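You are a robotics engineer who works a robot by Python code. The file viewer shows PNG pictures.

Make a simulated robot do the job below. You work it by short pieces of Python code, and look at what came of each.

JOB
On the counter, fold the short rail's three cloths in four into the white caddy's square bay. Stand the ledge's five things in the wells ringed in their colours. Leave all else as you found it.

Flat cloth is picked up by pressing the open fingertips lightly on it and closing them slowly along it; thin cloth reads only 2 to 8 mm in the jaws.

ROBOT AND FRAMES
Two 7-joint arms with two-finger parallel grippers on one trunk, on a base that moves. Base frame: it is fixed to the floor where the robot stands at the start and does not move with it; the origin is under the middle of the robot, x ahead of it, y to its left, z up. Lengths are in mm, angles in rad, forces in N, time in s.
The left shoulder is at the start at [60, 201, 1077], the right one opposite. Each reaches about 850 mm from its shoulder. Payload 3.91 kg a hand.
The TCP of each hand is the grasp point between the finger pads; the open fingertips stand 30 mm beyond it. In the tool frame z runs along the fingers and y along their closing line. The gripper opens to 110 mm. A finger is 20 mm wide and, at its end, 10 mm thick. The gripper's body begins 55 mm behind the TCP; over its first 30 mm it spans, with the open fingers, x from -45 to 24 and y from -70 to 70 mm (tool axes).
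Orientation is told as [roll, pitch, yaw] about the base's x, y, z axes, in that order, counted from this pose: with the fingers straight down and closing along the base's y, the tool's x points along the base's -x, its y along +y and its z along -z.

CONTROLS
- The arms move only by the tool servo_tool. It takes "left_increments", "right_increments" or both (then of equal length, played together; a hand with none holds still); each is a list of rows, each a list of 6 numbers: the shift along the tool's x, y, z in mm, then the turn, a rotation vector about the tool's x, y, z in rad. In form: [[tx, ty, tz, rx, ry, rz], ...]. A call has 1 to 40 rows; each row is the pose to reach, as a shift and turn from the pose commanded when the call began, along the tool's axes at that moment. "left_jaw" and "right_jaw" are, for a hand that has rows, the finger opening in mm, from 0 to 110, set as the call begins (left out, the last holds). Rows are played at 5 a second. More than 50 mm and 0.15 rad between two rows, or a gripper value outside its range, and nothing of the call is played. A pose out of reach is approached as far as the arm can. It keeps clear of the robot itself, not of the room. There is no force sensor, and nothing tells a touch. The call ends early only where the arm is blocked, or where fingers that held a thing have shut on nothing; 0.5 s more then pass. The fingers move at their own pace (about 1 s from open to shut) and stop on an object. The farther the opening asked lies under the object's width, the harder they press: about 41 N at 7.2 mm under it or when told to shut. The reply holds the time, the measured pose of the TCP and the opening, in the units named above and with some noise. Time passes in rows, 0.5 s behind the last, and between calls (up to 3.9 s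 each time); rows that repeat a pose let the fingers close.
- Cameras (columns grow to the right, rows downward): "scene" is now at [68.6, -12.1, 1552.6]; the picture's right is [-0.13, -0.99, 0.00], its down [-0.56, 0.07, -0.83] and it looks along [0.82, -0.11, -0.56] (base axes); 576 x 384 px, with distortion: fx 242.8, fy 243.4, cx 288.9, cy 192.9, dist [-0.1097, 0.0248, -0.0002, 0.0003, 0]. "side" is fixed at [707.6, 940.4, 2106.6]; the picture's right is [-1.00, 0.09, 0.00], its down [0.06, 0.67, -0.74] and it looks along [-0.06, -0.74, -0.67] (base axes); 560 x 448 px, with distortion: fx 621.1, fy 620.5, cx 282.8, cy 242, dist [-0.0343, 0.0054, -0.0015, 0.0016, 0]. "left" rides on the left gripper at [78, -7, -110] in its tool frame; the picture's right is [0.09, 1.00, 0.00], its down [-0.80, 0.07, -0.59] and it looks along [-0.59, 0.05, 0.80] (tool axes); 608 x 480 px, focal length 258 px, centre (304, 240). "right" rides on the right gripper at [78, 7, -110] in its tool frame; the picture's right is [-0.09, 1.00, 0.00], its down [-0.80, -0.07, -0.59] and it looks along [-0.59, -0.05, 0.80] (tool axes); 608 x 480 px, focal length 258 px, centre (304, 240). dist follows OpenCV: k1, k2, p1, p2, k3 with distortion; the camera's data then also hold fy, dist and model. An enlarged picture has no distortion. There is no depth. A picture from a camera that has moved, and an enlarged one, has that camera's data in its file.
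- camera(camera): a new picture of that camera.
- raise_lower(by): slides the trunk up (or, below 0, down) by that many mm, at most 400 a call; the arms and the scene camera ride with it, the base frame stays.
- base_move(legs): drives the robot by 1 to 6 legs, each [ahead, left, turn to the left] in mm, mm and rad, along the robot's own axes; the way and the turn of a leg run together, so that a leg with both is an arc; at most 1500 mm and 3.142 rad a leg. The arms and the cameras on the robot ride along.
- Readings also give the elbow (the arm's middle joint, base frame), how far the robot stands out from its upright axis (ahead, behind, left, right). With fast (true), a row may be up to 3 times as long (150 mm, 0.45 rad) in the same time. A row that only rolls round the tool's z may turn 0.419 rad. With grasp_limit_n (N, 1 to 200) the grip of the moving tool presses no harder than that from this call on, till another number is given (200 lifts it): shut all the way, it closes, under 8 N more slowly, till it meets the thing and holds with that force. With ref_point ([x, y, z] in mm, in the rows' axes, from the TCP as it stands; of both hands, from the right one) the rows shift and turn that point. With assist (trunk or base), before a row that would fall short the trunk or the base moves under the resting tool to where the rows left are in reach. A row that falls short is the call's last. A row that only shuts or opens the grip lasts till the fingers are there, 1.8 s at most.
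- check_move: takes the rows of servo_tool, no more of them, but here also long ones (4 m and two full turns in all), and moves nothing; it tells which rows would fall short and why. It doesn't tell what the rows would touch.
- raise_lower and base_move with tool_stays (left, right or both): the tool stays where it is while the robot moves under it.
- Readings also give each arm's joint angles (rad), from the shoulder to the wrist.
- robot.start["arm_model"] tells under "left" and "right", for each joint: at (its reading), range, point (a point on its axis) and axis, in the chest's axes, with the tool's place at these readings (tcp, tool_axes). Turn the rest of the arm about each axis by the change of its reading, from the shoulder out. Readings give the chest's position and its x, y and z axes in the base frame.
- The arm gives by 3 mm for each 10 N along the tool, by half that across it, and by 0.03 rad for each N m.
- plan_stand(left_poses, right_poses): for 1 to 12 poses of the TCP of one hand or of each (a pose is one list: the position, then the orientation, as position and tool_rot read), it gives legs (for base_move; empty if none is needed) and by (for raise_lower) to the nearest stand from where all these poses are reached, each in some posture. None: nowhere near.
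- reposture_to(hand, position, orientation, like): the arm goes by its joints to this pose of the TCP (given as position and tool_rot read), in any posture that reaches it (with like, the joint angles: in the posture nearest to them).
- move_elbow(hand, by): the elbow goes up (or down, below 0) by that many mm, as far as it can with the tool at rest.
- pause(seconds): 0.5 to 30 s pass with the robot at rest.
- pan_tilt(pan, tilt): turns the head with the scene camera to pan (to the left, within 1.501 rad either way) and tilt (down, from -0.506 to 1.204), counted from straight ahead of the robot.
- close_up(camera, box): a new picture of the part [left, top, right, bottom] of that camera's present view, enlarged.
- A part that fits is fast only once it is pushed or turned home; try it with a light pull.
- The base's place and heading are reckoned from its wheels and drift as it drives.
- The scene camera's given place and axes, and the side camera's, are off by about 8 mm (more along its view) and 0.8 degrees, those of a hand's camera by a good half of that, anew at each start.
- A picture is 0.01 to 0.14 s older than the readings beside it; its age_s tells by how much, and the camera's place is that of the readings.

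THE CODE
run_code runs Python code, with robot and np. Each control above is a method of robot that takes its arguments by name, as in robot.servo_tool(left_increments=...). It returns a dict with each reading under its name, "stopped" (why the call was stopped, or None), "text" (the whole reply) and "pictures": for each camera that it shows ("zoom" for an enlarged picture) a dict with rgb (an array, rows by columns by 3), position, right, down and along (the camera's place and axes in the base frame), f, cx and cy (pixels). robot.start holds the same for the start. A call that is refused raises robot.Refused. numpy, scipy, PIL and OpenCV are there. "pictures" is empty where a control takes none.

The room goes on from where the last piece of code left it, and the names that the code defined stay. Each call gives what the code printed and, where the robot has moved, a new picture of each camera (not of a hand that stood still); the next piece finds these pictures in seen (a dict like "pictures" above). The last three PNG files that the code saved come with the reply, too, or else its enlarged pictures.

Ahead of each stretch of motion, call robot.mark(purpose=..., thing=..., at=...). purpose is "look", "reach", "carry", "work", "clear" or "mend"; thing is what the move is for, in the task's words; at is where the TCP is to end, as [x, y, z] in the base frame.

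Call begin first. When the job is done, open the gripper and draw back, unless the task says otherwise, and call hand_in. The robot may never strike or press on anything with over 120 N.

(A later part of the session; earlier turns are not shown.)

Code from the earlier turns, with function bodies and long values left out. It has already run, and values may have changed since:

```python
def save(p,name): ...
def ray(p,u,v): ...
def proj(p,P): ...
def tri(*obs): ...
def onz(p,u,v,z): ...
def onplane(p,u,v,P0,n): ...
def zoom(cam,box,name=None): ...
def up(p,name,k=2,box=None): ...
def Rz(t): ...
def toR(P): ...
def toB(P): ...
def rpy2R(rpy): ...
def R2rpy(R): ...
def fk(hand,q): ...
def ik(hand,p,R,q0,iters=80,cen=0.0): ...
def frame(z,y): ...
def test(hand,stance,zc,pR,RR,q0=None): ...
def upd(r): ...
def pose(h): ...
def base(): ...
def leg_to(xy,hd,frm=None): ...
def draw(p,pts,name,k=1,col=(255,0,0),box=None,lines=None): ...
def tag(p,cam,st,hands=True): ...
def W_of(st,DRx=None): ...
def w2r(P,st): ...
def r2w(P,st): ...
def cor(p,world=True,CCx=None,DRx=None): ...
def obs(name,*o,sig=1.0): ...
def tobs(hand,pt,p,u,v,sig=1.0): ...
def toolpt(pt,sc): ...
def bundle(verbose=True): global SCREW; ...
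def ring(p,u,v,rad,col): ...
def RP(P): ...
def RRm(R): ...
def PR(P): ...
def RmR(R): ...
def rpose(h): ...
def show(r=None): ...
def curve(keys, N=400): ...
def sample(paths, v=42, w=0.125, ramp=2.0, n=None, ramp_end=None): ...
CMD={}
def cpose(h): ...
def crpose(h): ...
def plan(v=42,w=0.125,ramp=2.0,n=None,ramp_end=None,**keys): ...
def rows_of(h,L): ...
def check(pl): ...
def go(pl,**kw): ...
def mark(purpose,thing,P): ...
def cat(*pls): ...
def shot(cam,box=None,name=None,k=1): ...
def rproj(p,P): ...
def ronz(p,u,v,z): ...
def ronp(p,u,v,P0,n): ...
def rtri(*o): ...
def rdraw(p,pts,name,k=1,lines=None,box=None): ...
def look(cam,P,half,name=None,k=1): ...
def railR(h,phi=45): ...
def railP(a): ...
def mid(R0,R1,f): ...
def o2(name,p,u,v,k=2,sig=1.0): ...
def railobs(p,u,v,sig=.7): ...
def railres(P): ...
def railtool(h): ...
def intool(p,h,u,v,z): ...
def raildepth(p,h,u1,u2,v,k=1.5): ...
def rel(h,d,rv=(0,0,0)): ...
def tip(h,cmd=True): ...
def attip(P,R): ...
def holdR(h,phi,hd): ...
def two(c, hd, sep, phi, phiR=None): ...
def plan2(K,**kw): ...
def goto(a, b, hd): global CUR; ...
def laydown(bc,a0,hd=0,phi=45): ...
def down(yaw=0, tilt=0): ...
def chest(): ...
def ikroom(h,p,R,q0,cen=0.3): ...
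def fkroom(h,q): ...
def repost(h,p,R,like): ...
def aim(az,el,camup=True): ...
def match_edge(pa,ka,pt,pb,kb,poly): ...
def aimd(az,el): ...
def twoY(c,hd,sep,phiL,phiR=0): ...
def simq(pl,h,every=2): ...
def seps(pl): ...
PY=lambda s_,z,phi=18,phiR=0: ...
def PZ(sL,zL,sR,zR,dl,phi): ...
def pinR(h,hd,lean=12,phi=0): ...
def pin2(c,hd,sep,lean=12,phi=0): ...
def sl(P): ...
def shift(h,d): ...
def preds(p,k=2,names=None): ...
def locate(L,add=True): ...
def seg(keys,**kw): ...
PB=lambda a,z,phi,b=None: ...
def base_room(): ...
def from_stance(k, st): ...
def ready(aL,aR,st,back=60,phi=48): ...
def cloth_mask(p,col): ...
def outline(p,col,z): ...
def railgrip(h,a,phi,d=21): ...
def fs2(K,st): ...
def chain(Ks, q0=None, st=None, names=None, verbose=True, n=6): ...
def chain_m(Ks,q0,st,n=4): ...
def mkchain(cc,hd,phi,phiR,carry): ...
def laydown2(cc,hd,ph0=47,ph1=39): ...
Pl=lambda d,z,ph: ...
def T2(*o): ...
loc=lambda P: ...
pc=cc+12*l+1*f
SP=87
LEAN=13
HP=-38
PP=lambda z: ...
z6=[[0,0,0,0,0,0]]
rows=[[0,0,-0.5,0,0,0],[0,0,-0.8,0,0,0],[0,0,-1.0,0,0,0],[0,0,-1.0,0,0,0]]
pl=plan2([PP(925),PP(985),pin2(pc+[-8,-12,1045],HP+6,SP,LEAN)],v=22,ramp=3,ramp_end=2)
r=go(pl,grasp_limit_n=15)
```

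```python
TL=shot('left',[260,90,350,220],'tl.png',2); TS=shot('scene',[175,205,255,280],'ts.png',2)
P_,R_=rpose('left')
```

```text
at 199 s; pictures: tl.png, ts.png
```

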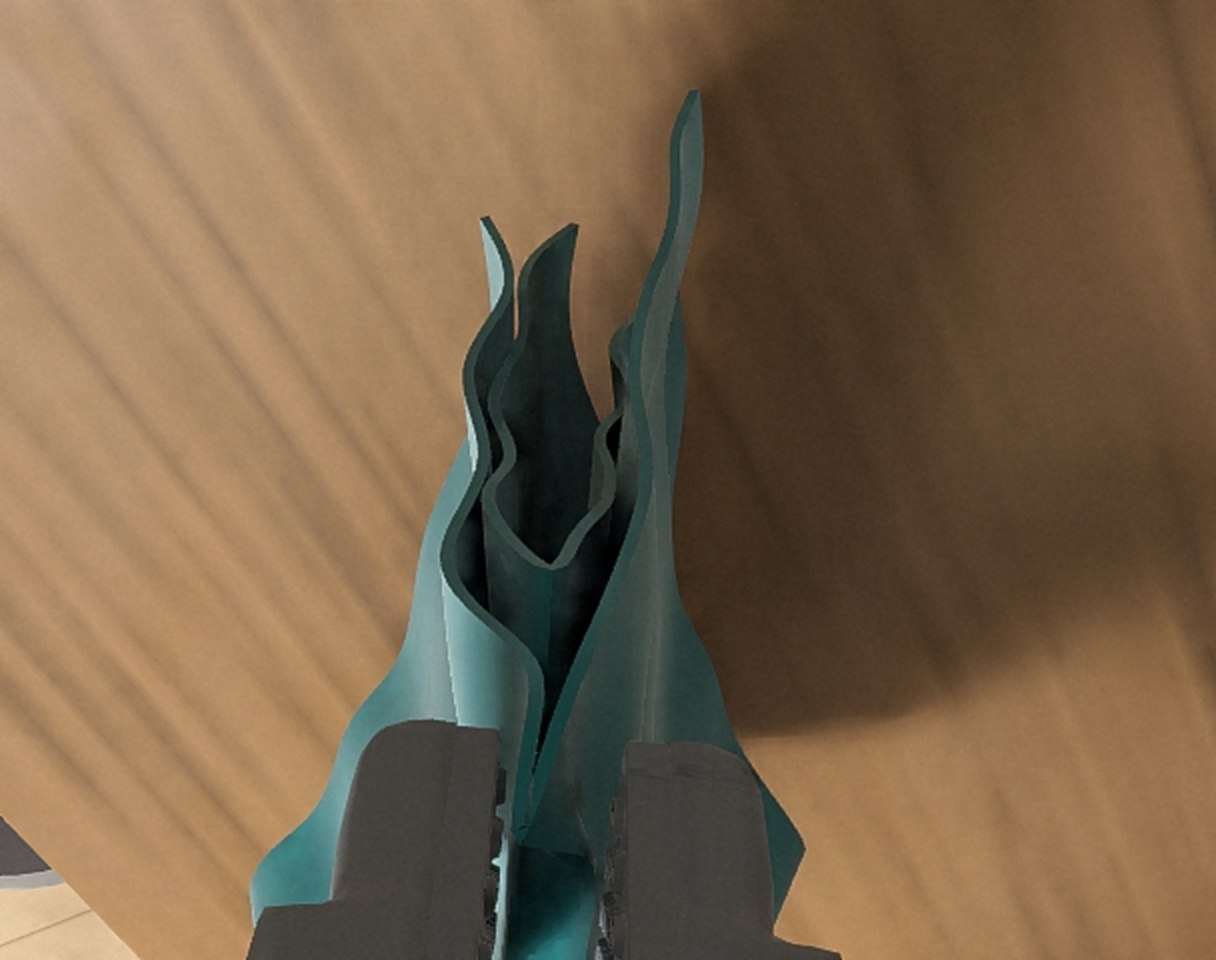

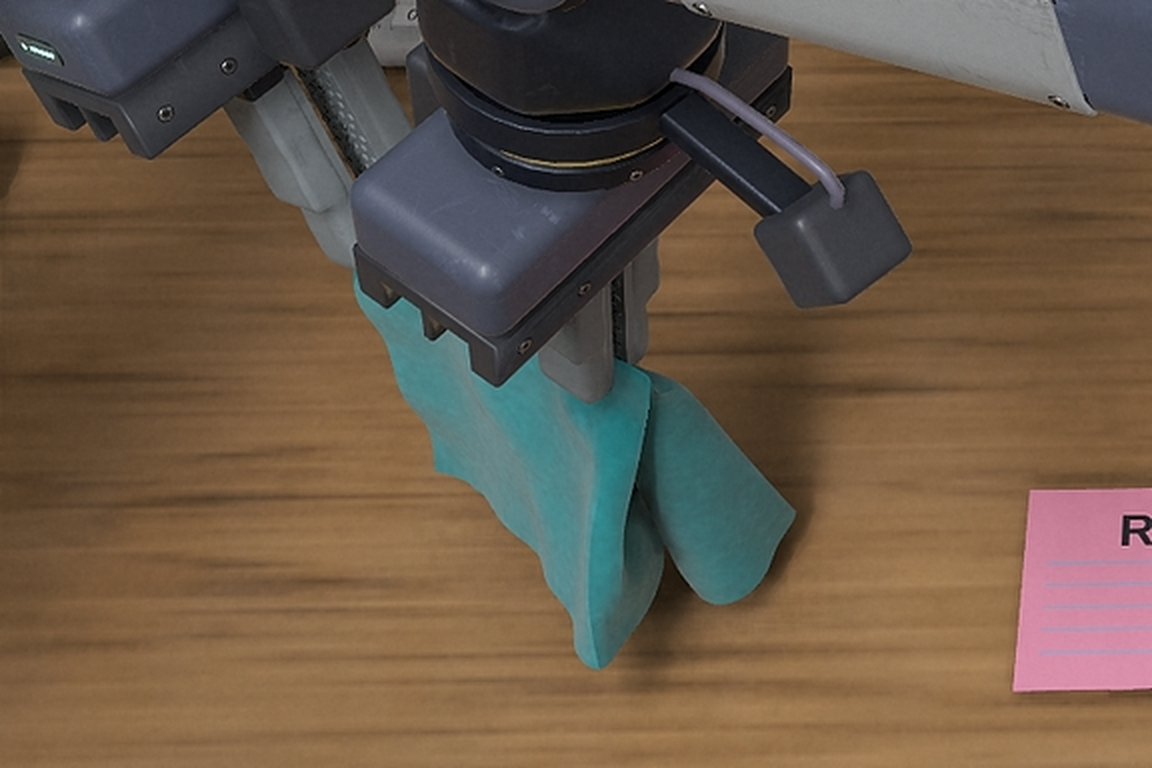

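```python
tr_=tip('right',False);tl_=tip('left',False)
lv=(tl_-tr_);lv[2]=0;lv/=np.linalg.norm(lv);fv=np.array([lv[1],-lv[0],0])
def lc(P): return np.array([(P-tr_)@fv,(P-tr_)@lv,P[2]-tr_[2]]).round(0)
for nm,u,v in(('in apex',552,568),('in near corner',577,225),('out near corner',485,217),('out far corner',697,91),('in far',630,320),('out apex',522,840)):
    print(nm,[lc(ronz(TL,u/2,v/2,tr_[2]+dz)).tolist() for dz in(8,-10,-30,-50,-80,-100,-120,-135)])
P,e=rtri((TL,485/2,217/2),(TS,437/2,472/2));print('out near corner',lc(P),e)
print(lc(tl_))
TRz=shot('right',[230,80,380,220],'tr.png',2)
TLz=shot('left',[270,115,330,195],'tl2.png',2)
```

```text
in apex [[-2.0, 118.0, 8.0], [-2.0, 106.0, -10.0], [-2.0, 93.0, -30.0], [-2.0, 79.0, -50.0], [-2.0, 59.0, -80.0], [-2.0, 45.0, -100.0], [-2.0, 32.0, -120.0], [-2.0, 22.0, -135.0]]
in near corner [[-3.0, 140.0, 8.0], [-3.0, 132.0, -10.0], [-3.0, 123.0, -30.0], [-2.0, 113.0, -50.0], [-2.0, 99.0, -80.0], [-2.0, 90.0, -100.0], [-2.0, 81.0, -120.0], [-2.0, 74.0, -135.0]]
out near corner [[-8.0, 140.0, 8.0], [-8.0, 132.0, -10.0], [-9.0, 122.0, -30.0], [-10.0, 113.0, -50.0], [-12.0, 99.0, -80.0], [-13.0, 90.0, -100.0], [-14.0, 80.0, -120.0], [-14.0, 73.0, -135.0]]
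out far corner [[3.0, 148.0, 8.0], [4.0, 141.0, -10.0], [5.0, 133.0, -30.0], [6.0, 125.0, -50.0], [8.0, 113.0, -80.0], [9.0, 105.0, -100.0], [10.0, 98.0, -120.0], [11.0, 92.0, -135.0]]
in far [[1.0, 135.0, 8.0], [2.0, 126.0, -10.0], [2.0, 116.0, -30.0], [3.0, 105.0, -50.0], [4.0, 90.0, -80.0], [5.0, 80.0, -100.0], [5.0, 69.0, -120.0], [6.0, 62.0, -135.0]]
out apex [[-3.0, 95.0, 8.0], [-3.0, 79.0, -10.0], [-3.0, 61.0, -30.0], [-3.0, 43.0, -50.0], [-3.0, 16.0, -80.0], [-3.0, -2.0, -100.0], [-3.0, -20.0, -120.0], [-3.0, -33.0, -135.0]]
out near corner [ -13.   87. -106.] [0.1, 0.1]
[-0. 87. -0.]
at 199 s; pictures: tr.png, tl2.png
```

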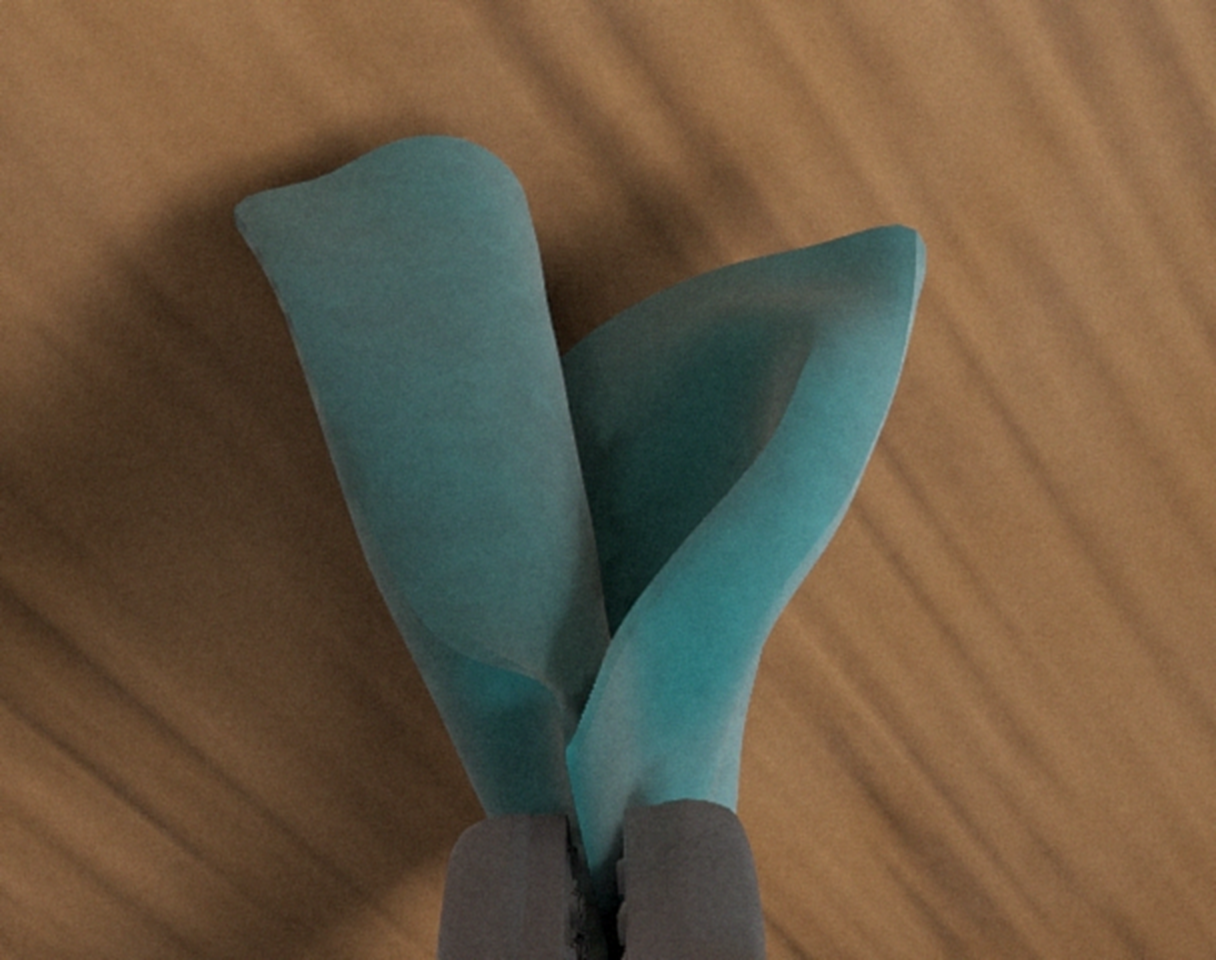

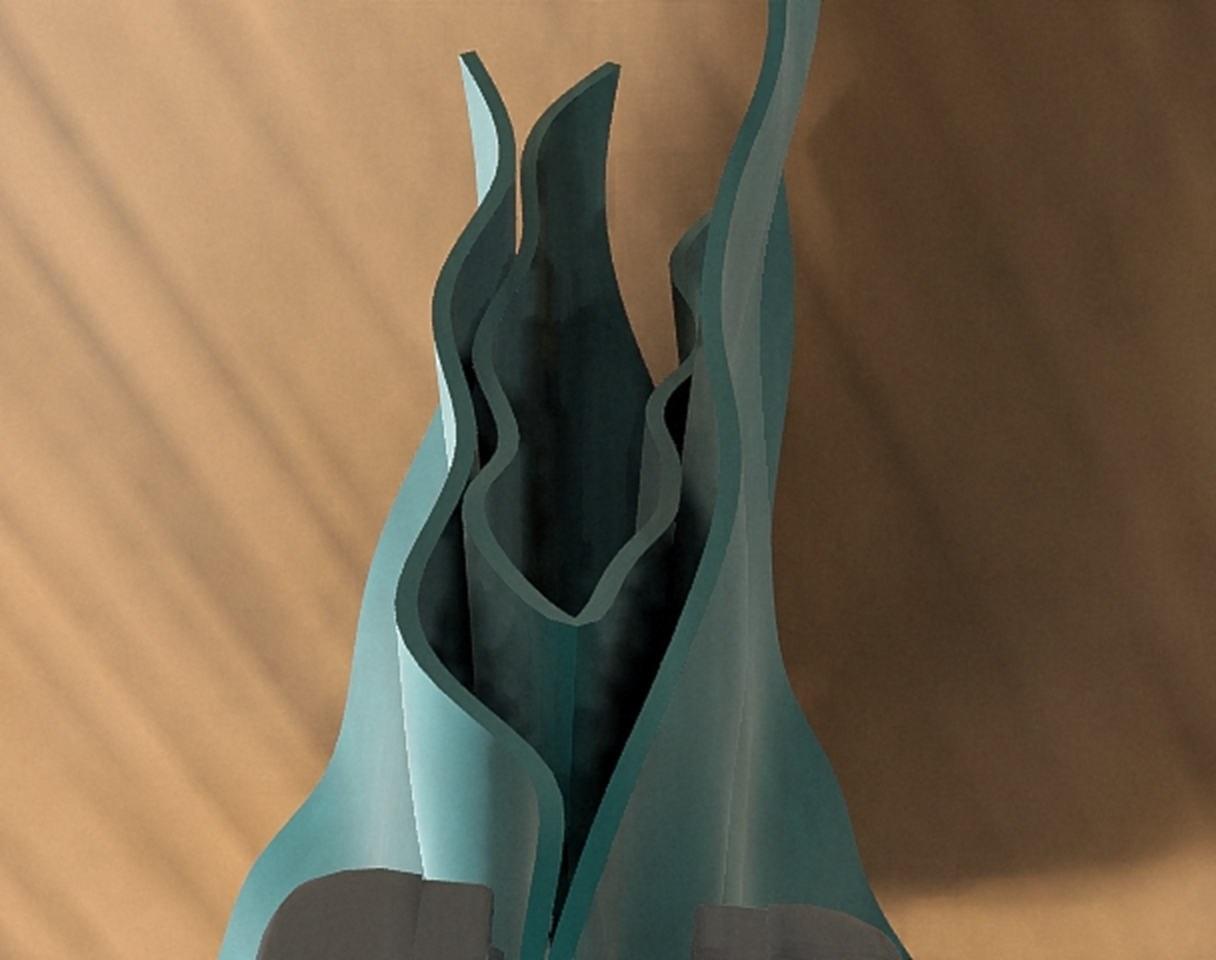

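```python
BB=104
for zz,aa in((1100,985),(1085,985),(1085,970)):
    K=[pin2([1075,470,1092],-20,SP,LEAN),pin2([1000,290,zz+5],-4,SP,LEAN,-2),PB(aa,zz,-3)]
    pl=plan2(K,v=32,ramp=3,ramp_end=4)
    print(zz,aa,len(pl['left']));simq(pl,'right',4)
simq(pl,'left',4)
```

```text
1100 985 19
right ([-0.6, 1.1, 0.4, 1.1, -0.6, 1.1, -0.0], [903.0, 222.0, 1350.0], 0)
right ([-0.4, 0.8, 0.5, 1.4, -0.5, 1.1, -0.2], [876.0, 129.0, 1394.0], 0)
right ([-0.1, 0.5, 0.6, 1.7, -0.4, 1.1, -0.6], [817.0, 38.0, 1421.0], 0)
right ([0.3, 0.3, 0.6, 1.8, -0.3, 1.2, -1.1], [744.0, -6.0, 1435.0], 0)
right ([0.5, 0.2, 0.5, 1.8, -0.2, 1.2, -1.5], [708.0, -15.0, 1439.0], 0)
right ([0.6, 0.2, 0.5, 1.8, -0.2, 1.3, -1.6], [706.0, -16.0, 1439.0], 0)
1085 985 19
right ([-0.6, 1.1, 0.4, 1.1, -0.6, 1.1, -0.0], [903.0, 223.0, 1350.0], 0)
right ([-0.4, 0.8, 0.5, 1.4, -0.5, 1.1, -0.2], [877.0, 129.0, 1394.0], 0)
right ([-0.1, 0.5, 0.6, 1.7, -0.4, 1.1, -0.6], [820.0, 38.0, 1419.0], 0)
right ([0.3, 0.3, 0.6, 1.9, -0.3, 1.1, -1.1], [750.0, -8.0, 1432.0], 0)
right ([0.6, 0.2, 0.5, 1.8, -0.3, 1.2, -1.5], [713.0, -19.0, 1436.0], 0)
right ([0.6, 0.2, 0.5, 1.8, -0.2, 1.2, -1.6], [711.0, -20.0, 1436.0], 0)
1085 970 20
right ([-0.6, 1.1, 0.4, 1.1, -0.6, 1.1, -0.0], [903.0, 223.0, 1350.0], 0)
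right ([-0.4, 0.8, 0.4, 1.4, -0.5, 1.1, -0.2], [879.0, 134.0, 1392.0], 0)
right ([-0.1, 0.5, 0.6, 1.7, -0.4, 1.1, -0.6], [826.0, 46.0, 1417.0], 0)
right ([0.2, 0.3, 0.6, 1.9, -0.3, 1.1, -1.0], [756.0, -4.0, 1432.0], 0)
right ([0.5, 0.2, 0.5, 1.9, -0.2, 1.2, -1.5], [705.0, -13.0, 1441.0], 0)
right ([0.6, 0.2, 0.5, 1.9, -0.2, 1.2, -1.6], [698.0, -13.0, 1442.0], 0)
left ([0.7, 1.0, 1.3, 1.2, -1.1, 1.7, -1.7], [881.0, 771.0, 1241.0], 0)
left ([0.7, 0.9, 1.4, 1.5, -1.0, 1.6, -1.2], [874.0, 762.0, 1273.0], 0)
left ([0.5, 0.9, 1.3, 1.7, -0.9, 1.5, -0.7], [890.0, 724.0, 1302.0], 0)
left ([0.2, 0.9, 1.2, 1.7, -0.9, 1.4, -0.4], [928.0, 647.0, 1316.0], 0)
left ([-0.2, 1.0, 1.1, 1.5, -0.9, 1.4, -0.1], [951.0, 543.0, 1314.0], 0)
left ([-0.3, 1.1, 1.1, 1.4, -1.0, 1.4, -0.1], [953.0, 511.0, 1311.0], 0)
at 199 s; pictures: none, as the robot has not moved
```

```python
K=[pin2([1080,480,1095],-20,SP,LEAN),pin2([1003,290,1106],-4,SP,LEAN,-2),PB(988,1100,-3)]
pl=plan2(K,v=30,ramp=3,ramp_end=5)
mark('carry','teal cloth',K[-1][0][0])
r=go(pl);show(r)
TL=shot('left',[240,70,380,230],'tl.png',2); TR=shot('right',[220,70,400,230],'tr.png',2); TS=look('scene',[988,104,1010],130,'ts.png',2)
```

```text
left err tool [-0.5  3.3  1.1] rot [0.002, 0.002, -0.001]
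right err tool [-0.4 -0.9 -0.9] rot [-0.003, 0.005, -0.002]
left room [ 992.7  153.5 1128.1] z [-0.05, -0.22, -0.97] y [1.0, 0.0, -0.05] w 7.8 q [-0.26, 1.09, 1.1, 1.33, -0.95, 1.41, -0.16] elb [ 951.  508. 1311.]
right room [ 990.5   54.  1130.1] z [-0.05, 0.22, -0.97] y [-1.0, -0.0, 0.05] w 3.3 q [0.56, 0.2, 0.51, 1.76, -0.24, 1.26, -1.55] elb [ 707.  -18. 1438.]
base [595.6 330.8] -1.19 chest 1138.9 t 203.8 out [460.0, 290.0, 290.0, 420.0]
at 204 s; pictures: scene, right, left, side, tl.png, tr.png, ts.png
```

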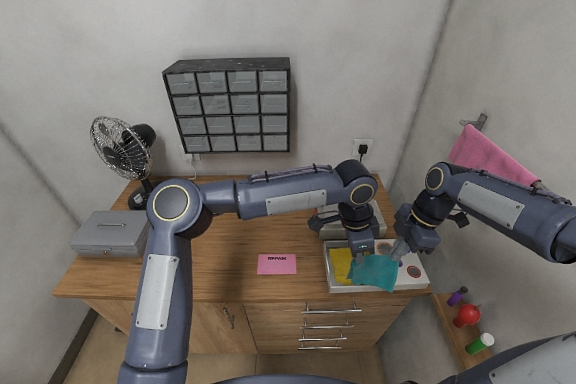

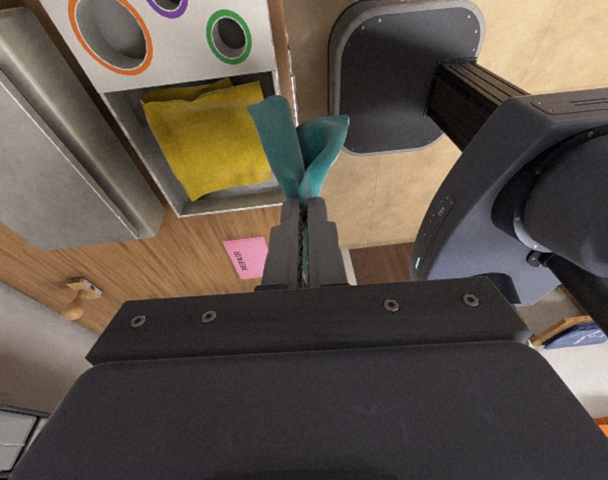

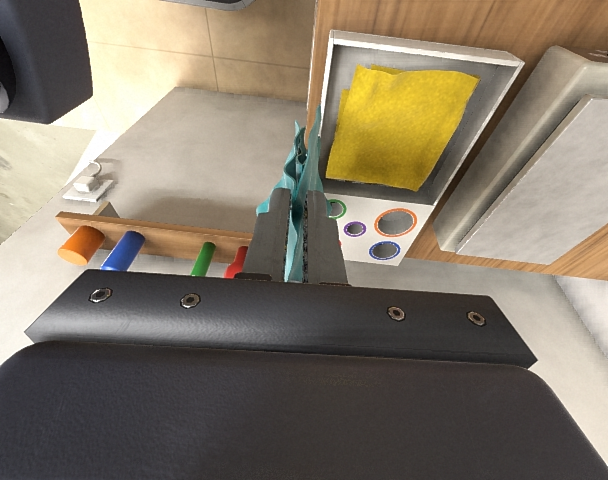

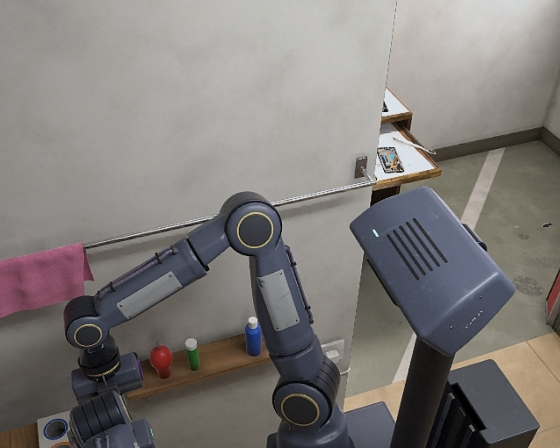

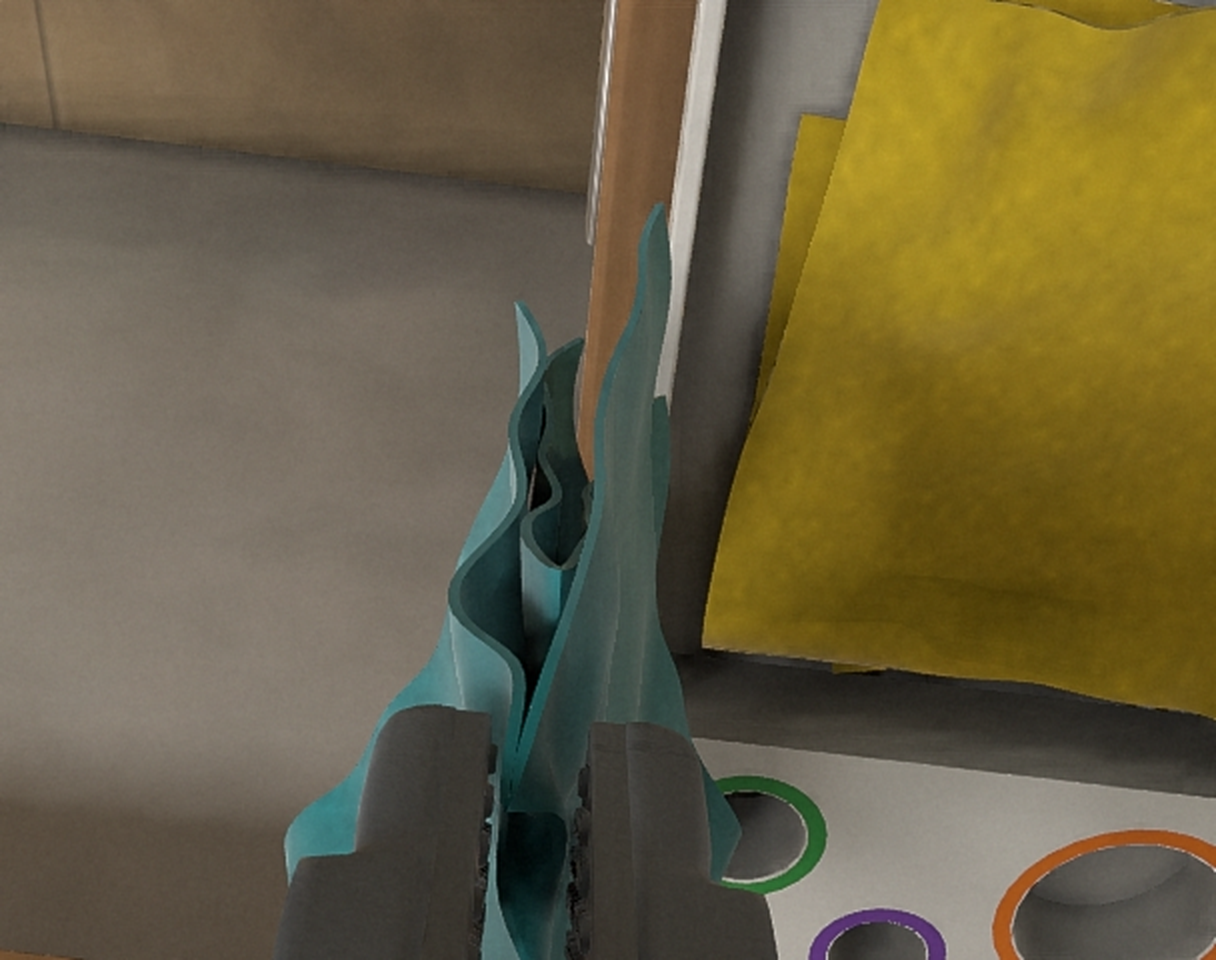

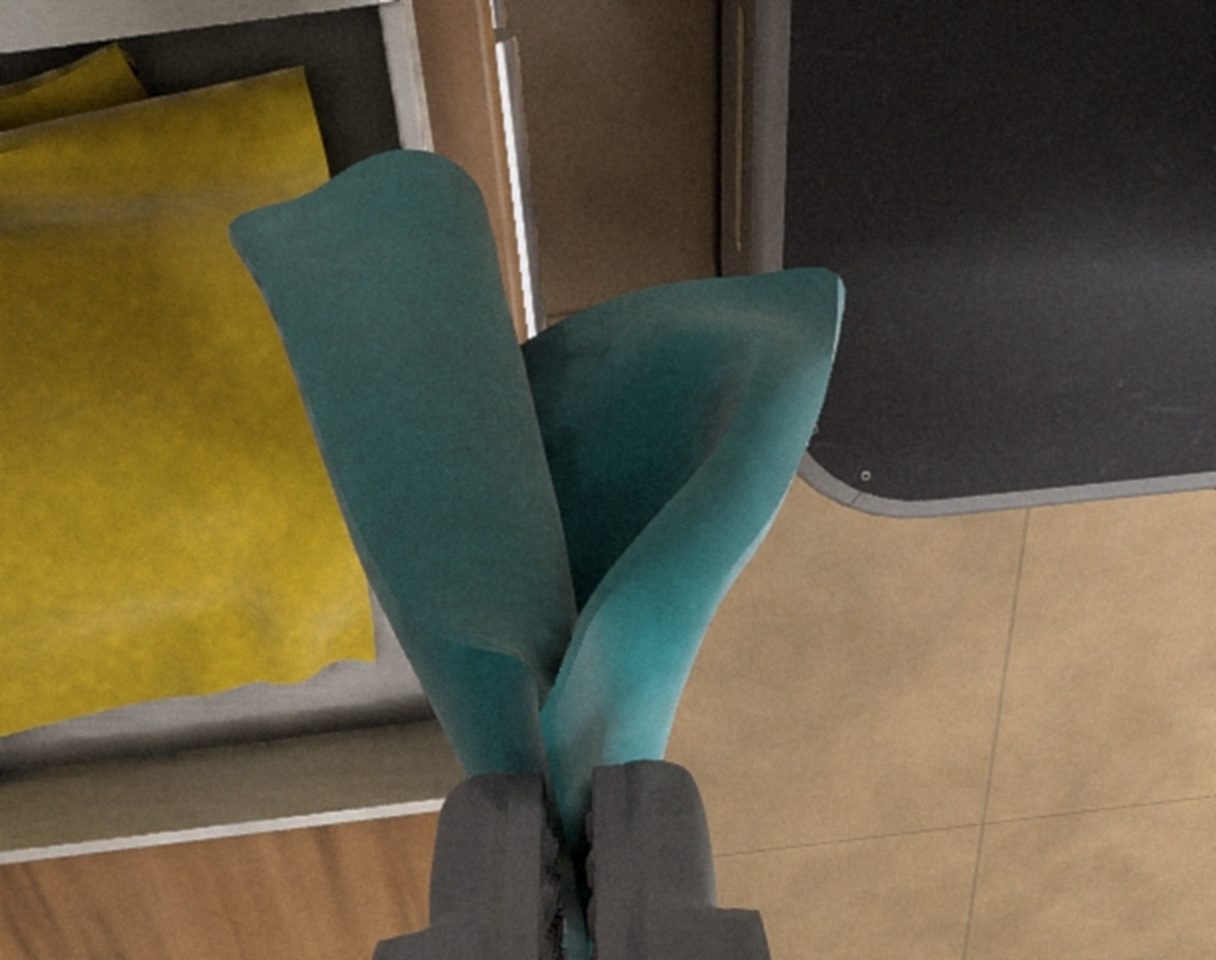

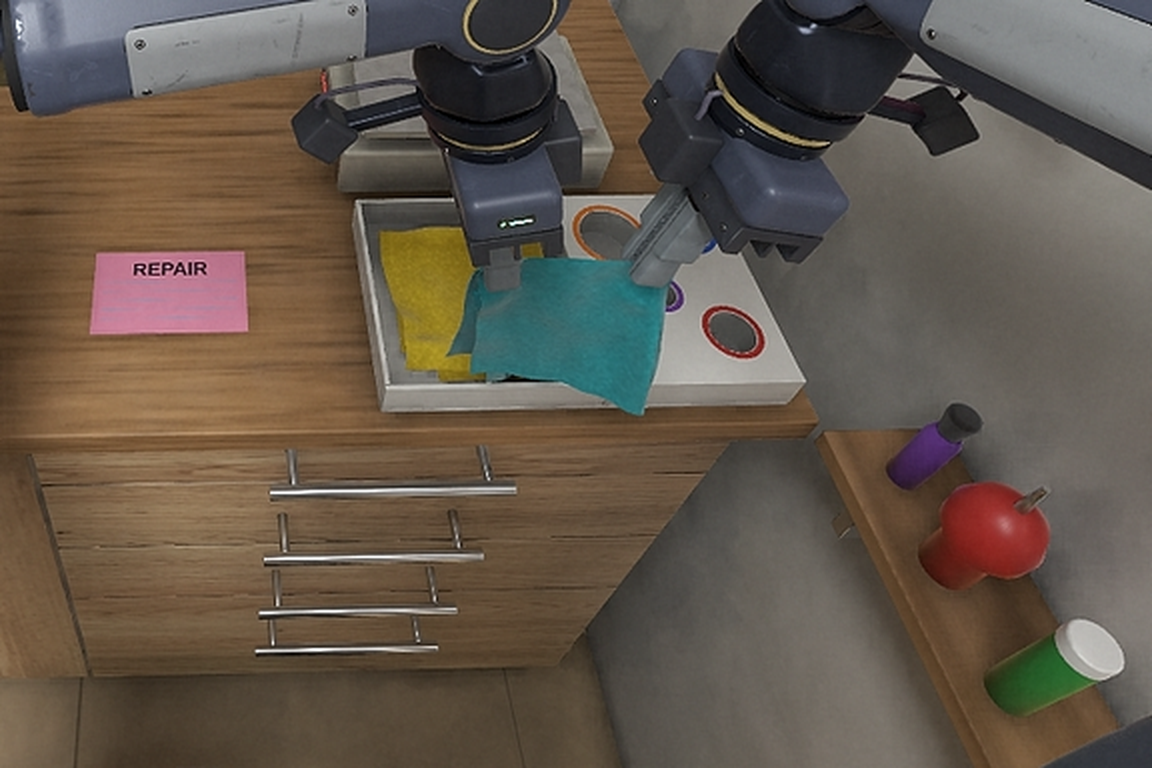

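```python
print('out near',T2((TL,519,301),(TS,470,370)))
print('out far',T2((TL,660,204),(TS,447,355)))
print('in near',T2((TL,582,340),(TS,487,378)))
print('fold near',T2((TR,843,285),(TS,642,413)))
print('fold far',T2((TR,232,228),(TL,741,830)))
print('in far',[ronz(TL,660/2,400/2,z).round().tolist() for z in(965,950,935)])
print('in apex',[ronz(TL,560/2,568/2,z).round().tolist() for z in(1080,1070,1060,1050)])
TS2=shot('scene',[335,255,395,295],'ts.png',2)
```

```text
out near (array([ 979.1,  150. , 1000.4]), [0.0, 0.0])
out far (array([996.8, 160. , 988.3]), [0.0, 0.0])
in near (array([987.5, 131.9, 972.9]), [0.5, 0.5])
fold near (array([ 944.4,   48.6, 1007.6]), [0.1, 0.1])
fold far (array([1028.2,   41.7,  980.5]), [0.1, 0.1])
in far [[1001.0, 120.0, 965.0], [1001.0, 112.0, 950.0], [1002.0, 105.0, 935.0]]
in apex [[991.0, 161.0, 1080.0], [990.0, 155.0, 1070.0], [990.0, 148.0, 1060.0], [990.0, 142.0, 1050.0]]
at 204 s; pictures: ts.png
```

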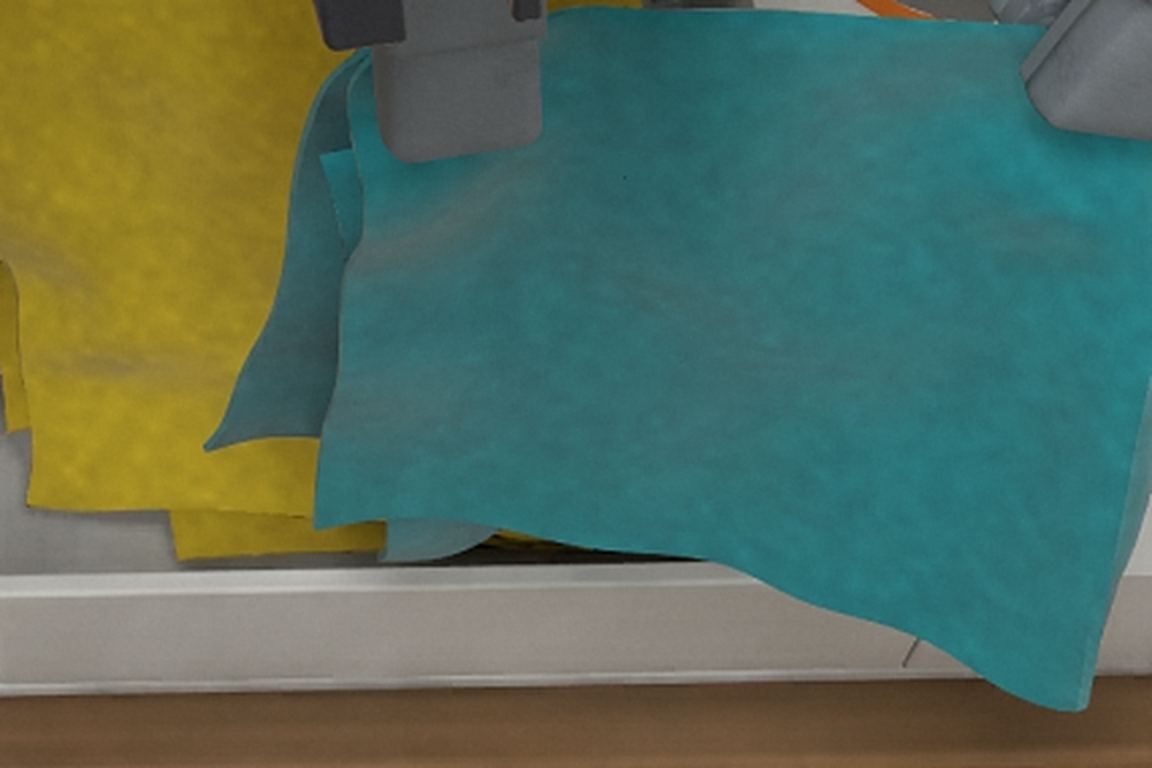

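```python
print('in apex',T2((TL,560,568),(TS2,321,154)))
print('in near',T2((TL,582,340),(TS2,380,560)))
TR3=shot('right',[230,80,310,150],'tr.png',2)
TL3=shot('left',[285,95,335,165],'tl.png',2)
SD=shot('side',[20,360,200,448],'sd.png',2)
```

```text
in apex (array([ 990.5,  160.3, 1078.1]), [0.2, 0.2])
in near (array([987.1, 131.9, 970.3]), [0.8, 0.8])
at 204 s; pictures: tr.png, tl.png, sd.png
```

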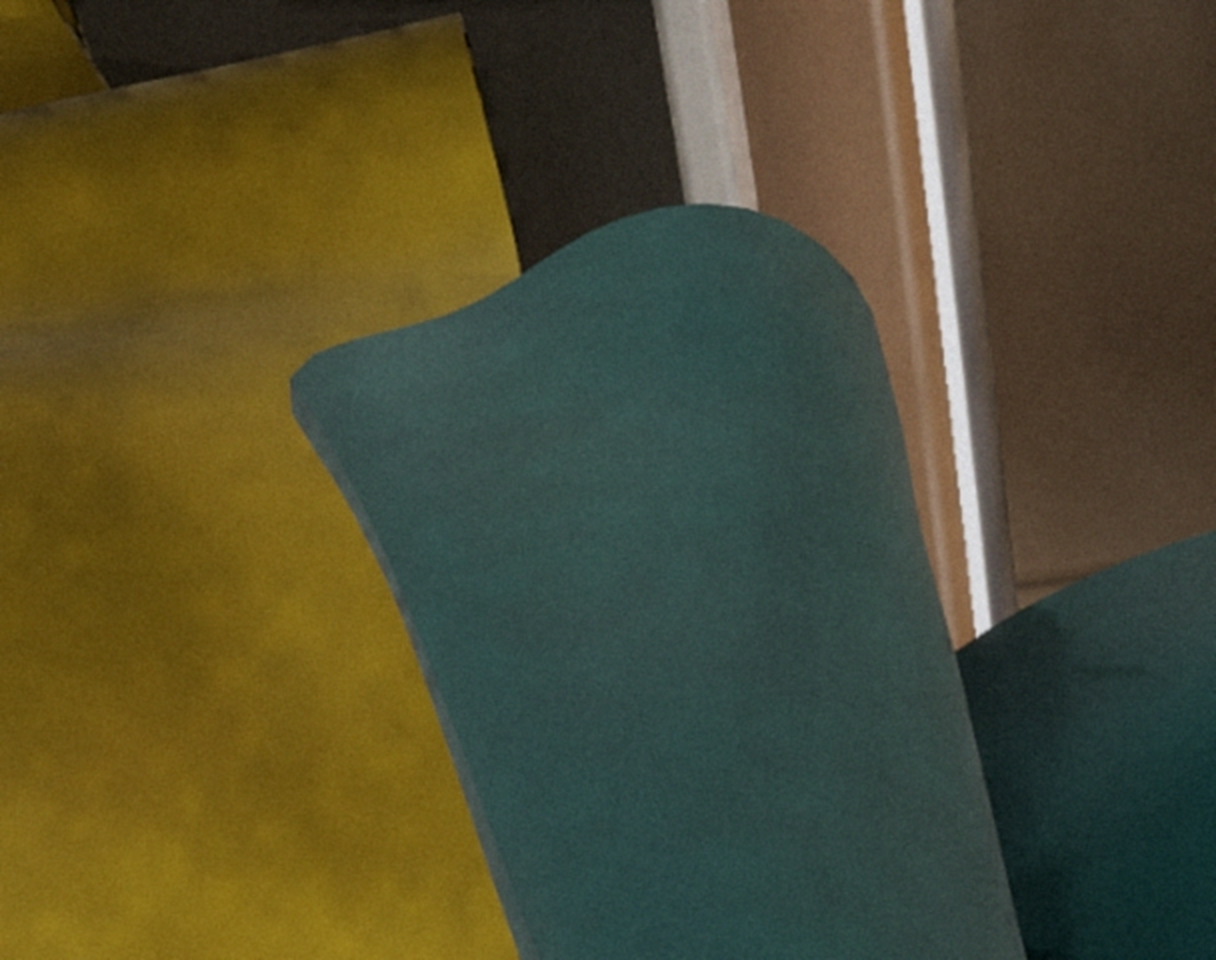

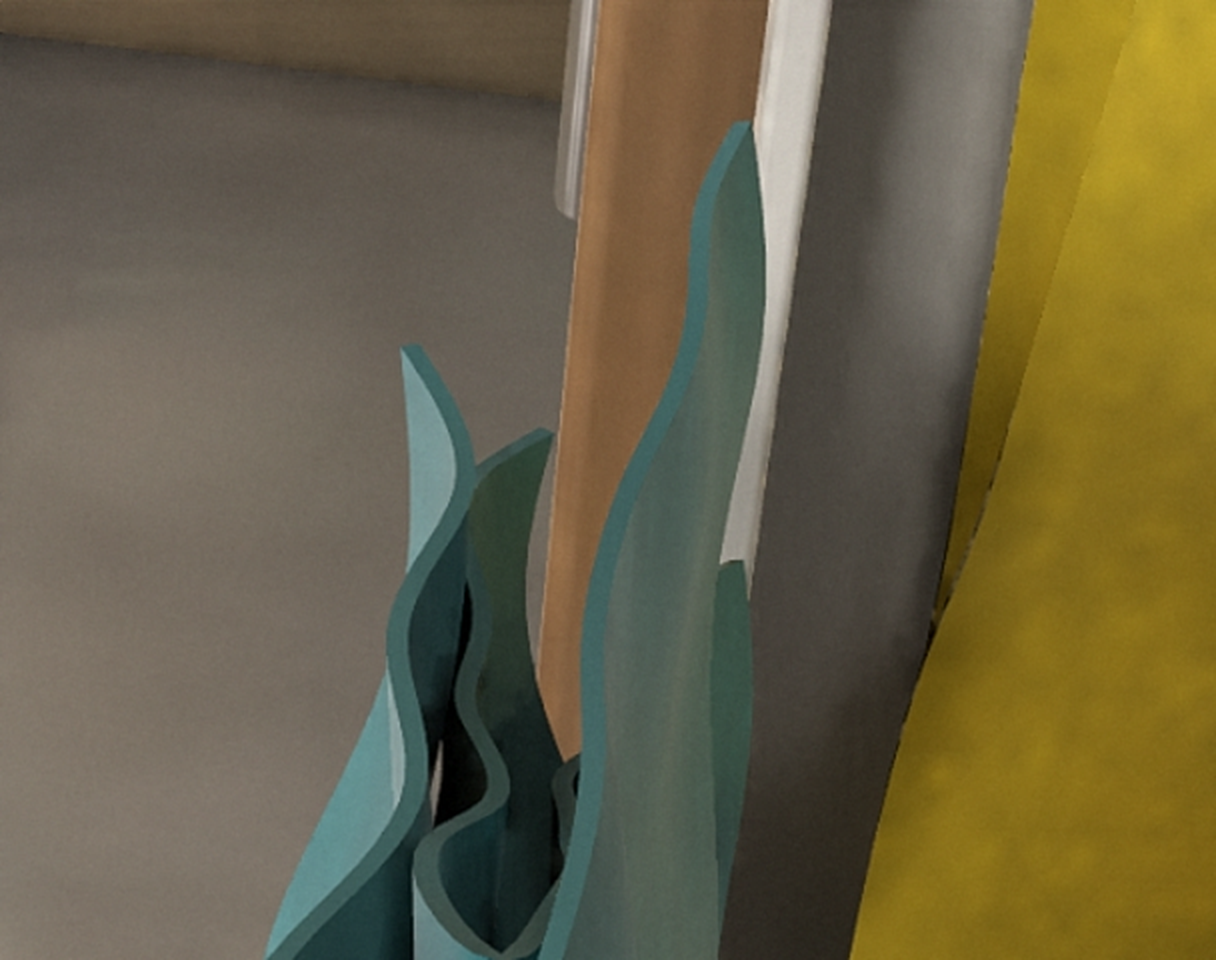

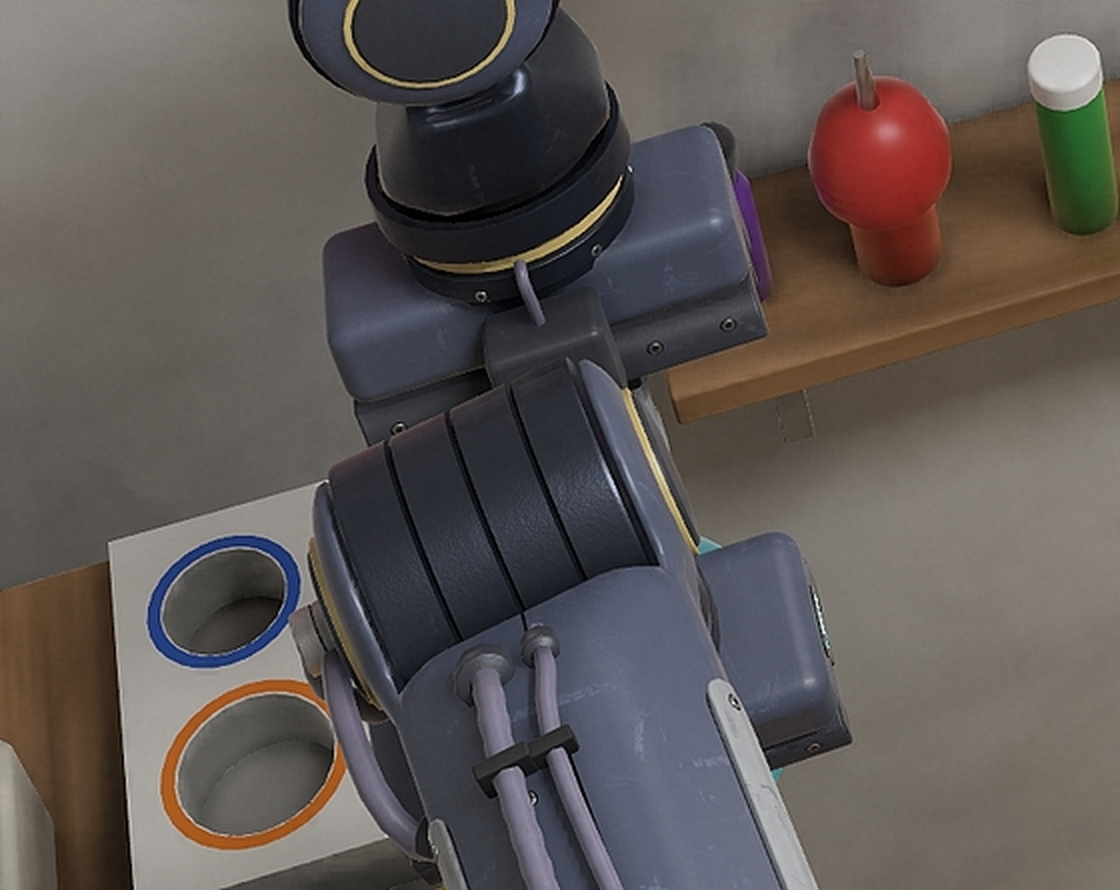

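```python
from scipy.spatial.transform import Rotation as Rot
def rotpair(K,deg,piv,to):
    Rr=Rot.from_rotvec(np.radians(-deg)*np.array([1.,0,0])).as_matrix()
    return tuple((np.array(to)+Rr@(p-piv),Rr@R) for p,R in K)
Kb=PB(988,1100,-3);piv=Kb[1][0]+30*Kb[1][1][:,2];print(piv)
for to in([1040,60,1130],[1040,30,1130],[1060,90,1130]):
    Ks=[Kb]+[rotpair(Kb,d,piv,piv+(np.array(to)-piv)*d/55) for d in(15,30,45,55)]
    print(to,[(p+30*R[:,2]).round().tolist() for p,R in Ks[-1]],Ks[-1][0][1][:,2])
    chain(Ks)
```

```text
[ 988.    60.5 1100. ]
[1040, 60, 1130] [[1040.0, 110.0, 1059.0], [1040.0, 60.0, 1130.0]] [-0.1 -0.9 -0.4]
left 0 [-0.25, 1.09, 1.1, 1.34, -0.95, 1.41, -0.15] min q2 1.09 |q6| 1.41 err 0 [952.0, 508.0, 1312.0]
left 1 [-0.05, 1.11, 1.18, 1.51, -0.99, 1.12, -0.19] min q2 1.09 |q6| 1.12 err 0 [965.0, 563.0, 1286.0]
left 2 [0.12, 1.2, 1.23, 1.62, -1.04, 0.85, -0.26] min q2 1.12 |q6| 0.85 err 0 [976.0, 603.0, 1242.0]
left 3 [0.25, 1.36, 1.27, 1.66, -1.09, 0.63, -0.39] min q2 1.22 |q6| 0.63 err 0 [984.0, 627.0, 1178.0]
left 4 [0.32, 1.51, 1.31, 1.66, -1.1, 0.53, -0.53] min q2 1.38 |q6| 0.53 err 0 [985.0, 631.0, 1123.0]
right 0 [0.56, 0.2, 0.51, 1.77, -0.24, 1.25, -1.55] min q2 0.20 |q6| 1.25 err 0 [709.0, -20.0, 1437.0]
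right 1 [0.38, 0.25, 0.52, 1.74, -0.52, 1.33, -1.27] min q2 0.21 |q6| 1.26 err 0 [728.0, -14.0, 1436.0]
right 2 [0.21, 0.34, 0.51, 1.72, -0.77, 1.46, -1.04] min q2 0.26 |q6| 1.35 err 0 [761.0, -4.0, 1430.0]
right 3 [0.05, 0.45, 0.47, 1.68, -0.97, 1.63, -0.88] min q2 0.36 |q6| 1.49 err 0 [800.0, 15.0, 1422.0]
right 4 [-0.04, 0.54, 0.43, 1.66, -1.09, 1.74, -0.81] min q2 0.47 |q6| 1.65 err 0 [825.0, 33.0, 1414.0]
[1040, 30, 1130] [[1040.0, 80.0, 1059.0], [1040.0, 30.0, 1130.0]] [-0.1 -0.9 -0.4]
left 0 [-0.25, 1.09, 1.1, 1.34, -0.95, 1.41, -0.15] min q2 1.09 |q6| 1.41 err 0 [952.0, 508.0, 1312.0]
left 1 [-0.07, 1.12, 1.17, 1.49, -0.99, 1.12, -0.19] min q2 1.09 |q6| 1.12 err 0 [966.0, 555.0, 1285.0]
left 2 [0.07, 1.21, 1.22, 1.58, -1.05, 0.85, -0.25] min q2 1.13 |q6| 0.85 err 0 [979.0, 587.0, 1242.0]
left 3 [0.18, 1.37, 1.25, 1.61, -1.11, 0.62, -0.36] min q2 1.24 |q6| 0.62 err 0 [990.0, 604.0, 1181.0]
left 4 [0.23, 1.53, 1.29, 1.59, -1.12, 0.51, -0.5] min q2 1.40 |q6| 0.51 err 0 [992.0, 603.0, 1127.0]
right 0 [0.56, 0.2, 0.51, 1.77, -0.24, 1.25, -1.55] min q2 0.20 |q6| 1.25 err 0 [709.0, -20.0, 1437.0]
right 1 [0.4, 0.24, 0.52, 1.74, -0.51, 1.33, -1.3] min q2 0.21 |q6| 1.26 err 0 [726.0, -15.0, 1436.0]
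right 2 [0.24, 0.32, 0.5, 1.71, -0.77, 1.45, -1.09] min q2 0.25 |q6| 1.34 err 0 [755.0, -7.0, 1431.0]
right 3 [0.1, 0.42, 0.46, 1.69, -0.99, 1.6, -0.93] min q2 0.34 |q6| 1.47 err 0 [789.0, 7.0, 1423.0]
right 4 [0.02, 0.5, 0.42, 1.68, -1.12, 1.7, -0.86] min q2 0.44 |q6| 1.62 err 0 [813.0, 20.0, 1416.0]
[1060, 90, 1130] [[1060.0, 140.0, 1059.0], [1060.0, 90.0, 1130.0]] [-0.1 -0.9 -0.4]
left 0 [-0.25, 1.09, 1.1, 1.34, -0.95, 1.41, -0.15] min q2 1.09 |q6| 1.41 err 0 [952.0, 508.0, 1312.0]
left 1 [-0.03, 1.11, 1.18, 1.51, -0.98, 1.13, -0.21] min q2 1.09 |q6| 1.13 err 0 [965.0, 570.0, 1285.0]
left 2 [0.17, 1.2, 1.25, 1.62, -1.02, 0.88, -0.31] min q2 1.12 |q6| 0.88 err 0 [974.0, 617.0, 1238.0]
left 3 [0.32, 1.37, 1.31, 1.65, -1.04, 0.69, -0.47] min q2 1.22 |q6| 0.69 err 0 [979.0, 646.0, 1169.0]
left 4 [0.39, 1.52, 1.36, 1.63, -1.03, 0.62, -0.63] min q2 1.39 |q6| 0.62 err 0 [976.0, 652.0, 1110.0]
right 0 [0.56, 0.2, 0.51, 1.77, -0.24, 1.25, -1.55] min q2 0.20 |q6| 1.25 err 0 [709.0, -20.0, 1437.0]
right 1 [0.36, 0.27, 0.53, 1.73, -0.52, 1.33, -1.24] min q2 0.21 |q6| 1.26 err 0 [735.0, -14.0, 1434.0]
right 2 [0.16, 0.38, 0.51, 1.67, -0.77, 1.49, -1.0] min q2 0.29 |q6| 1.36 err 0 [777.0, 0.0, 1426.0]
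right 3 [-0.02, 0.53, 0.46, 1.6, -0.97, 1.67, -0.85] min q2 0.41 |q6| 1.52 err 0 [821.0, 28.0, 1415.0]
right 4 [-0.12, 0.63, 0.41, 1.55, -1.08, 1.79, -0.79] min q2 0.54 |q6| 1.69 err 0 [849.0, 53.0, 1404.0]
at 204 s; pictures: none, as the robot has not moved
```

```python
TO=np.array([1040,60,1130.]);TH_=50
Kt=lambda d:rotpair(Kb,d,piv,piv+(TO-piv)*min(1,d/42))
pl=plan2([Kt(d) for d in(12,25,38,TH_)],v=20,w=0.09,ramp=2.5,ramp_end=4)
print(len(pl['left']))
mark('mend','teal cloth',Kt(TH_)[0][0])
r=go(pl);show(r)
TL=shot('left',[200,60,420,260],'tl.png',2); TR=shot('right',[200,60,420,260],'tr.png',2); TS=look('scene',[1040,90,1040],130,'ts.png',2)
```

```text
13
left err tool [1.6 2.8 0.2] rot [-0.002, -0.001, -0.005]
right err tool [-0.5 -1.2 -1.1] rot [0.003, 0.0, -0.004]
left room [1044.3  143.1 1075.3] z [-0.05, -0.89, -0.45] y [1.0, -0.04, -0.04] w 7.8 q [0.28, 1.42, 1.28, 1.64, -1.07, 0.58, -0.47] elb [ 985.  631. 1155.]
right room [1042.7   79.1 1154.5] z [-0.05, -0.6, -0.8] y [-1.0, 0.03, 0.03] w 3.3 q [-0.02, 0.49, 0.44, 1.65, -1.03, 1.69, -0.86] elb [ 812.   28. 1419.]
base [595.6 330.8] -1.19 chest 1138.2 t 207.2 out [510.0, 290.0, 360.0, 380.0]
at 209 s; pictures: scene, right, left, side, tl.png, tr.png, ts.png
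```

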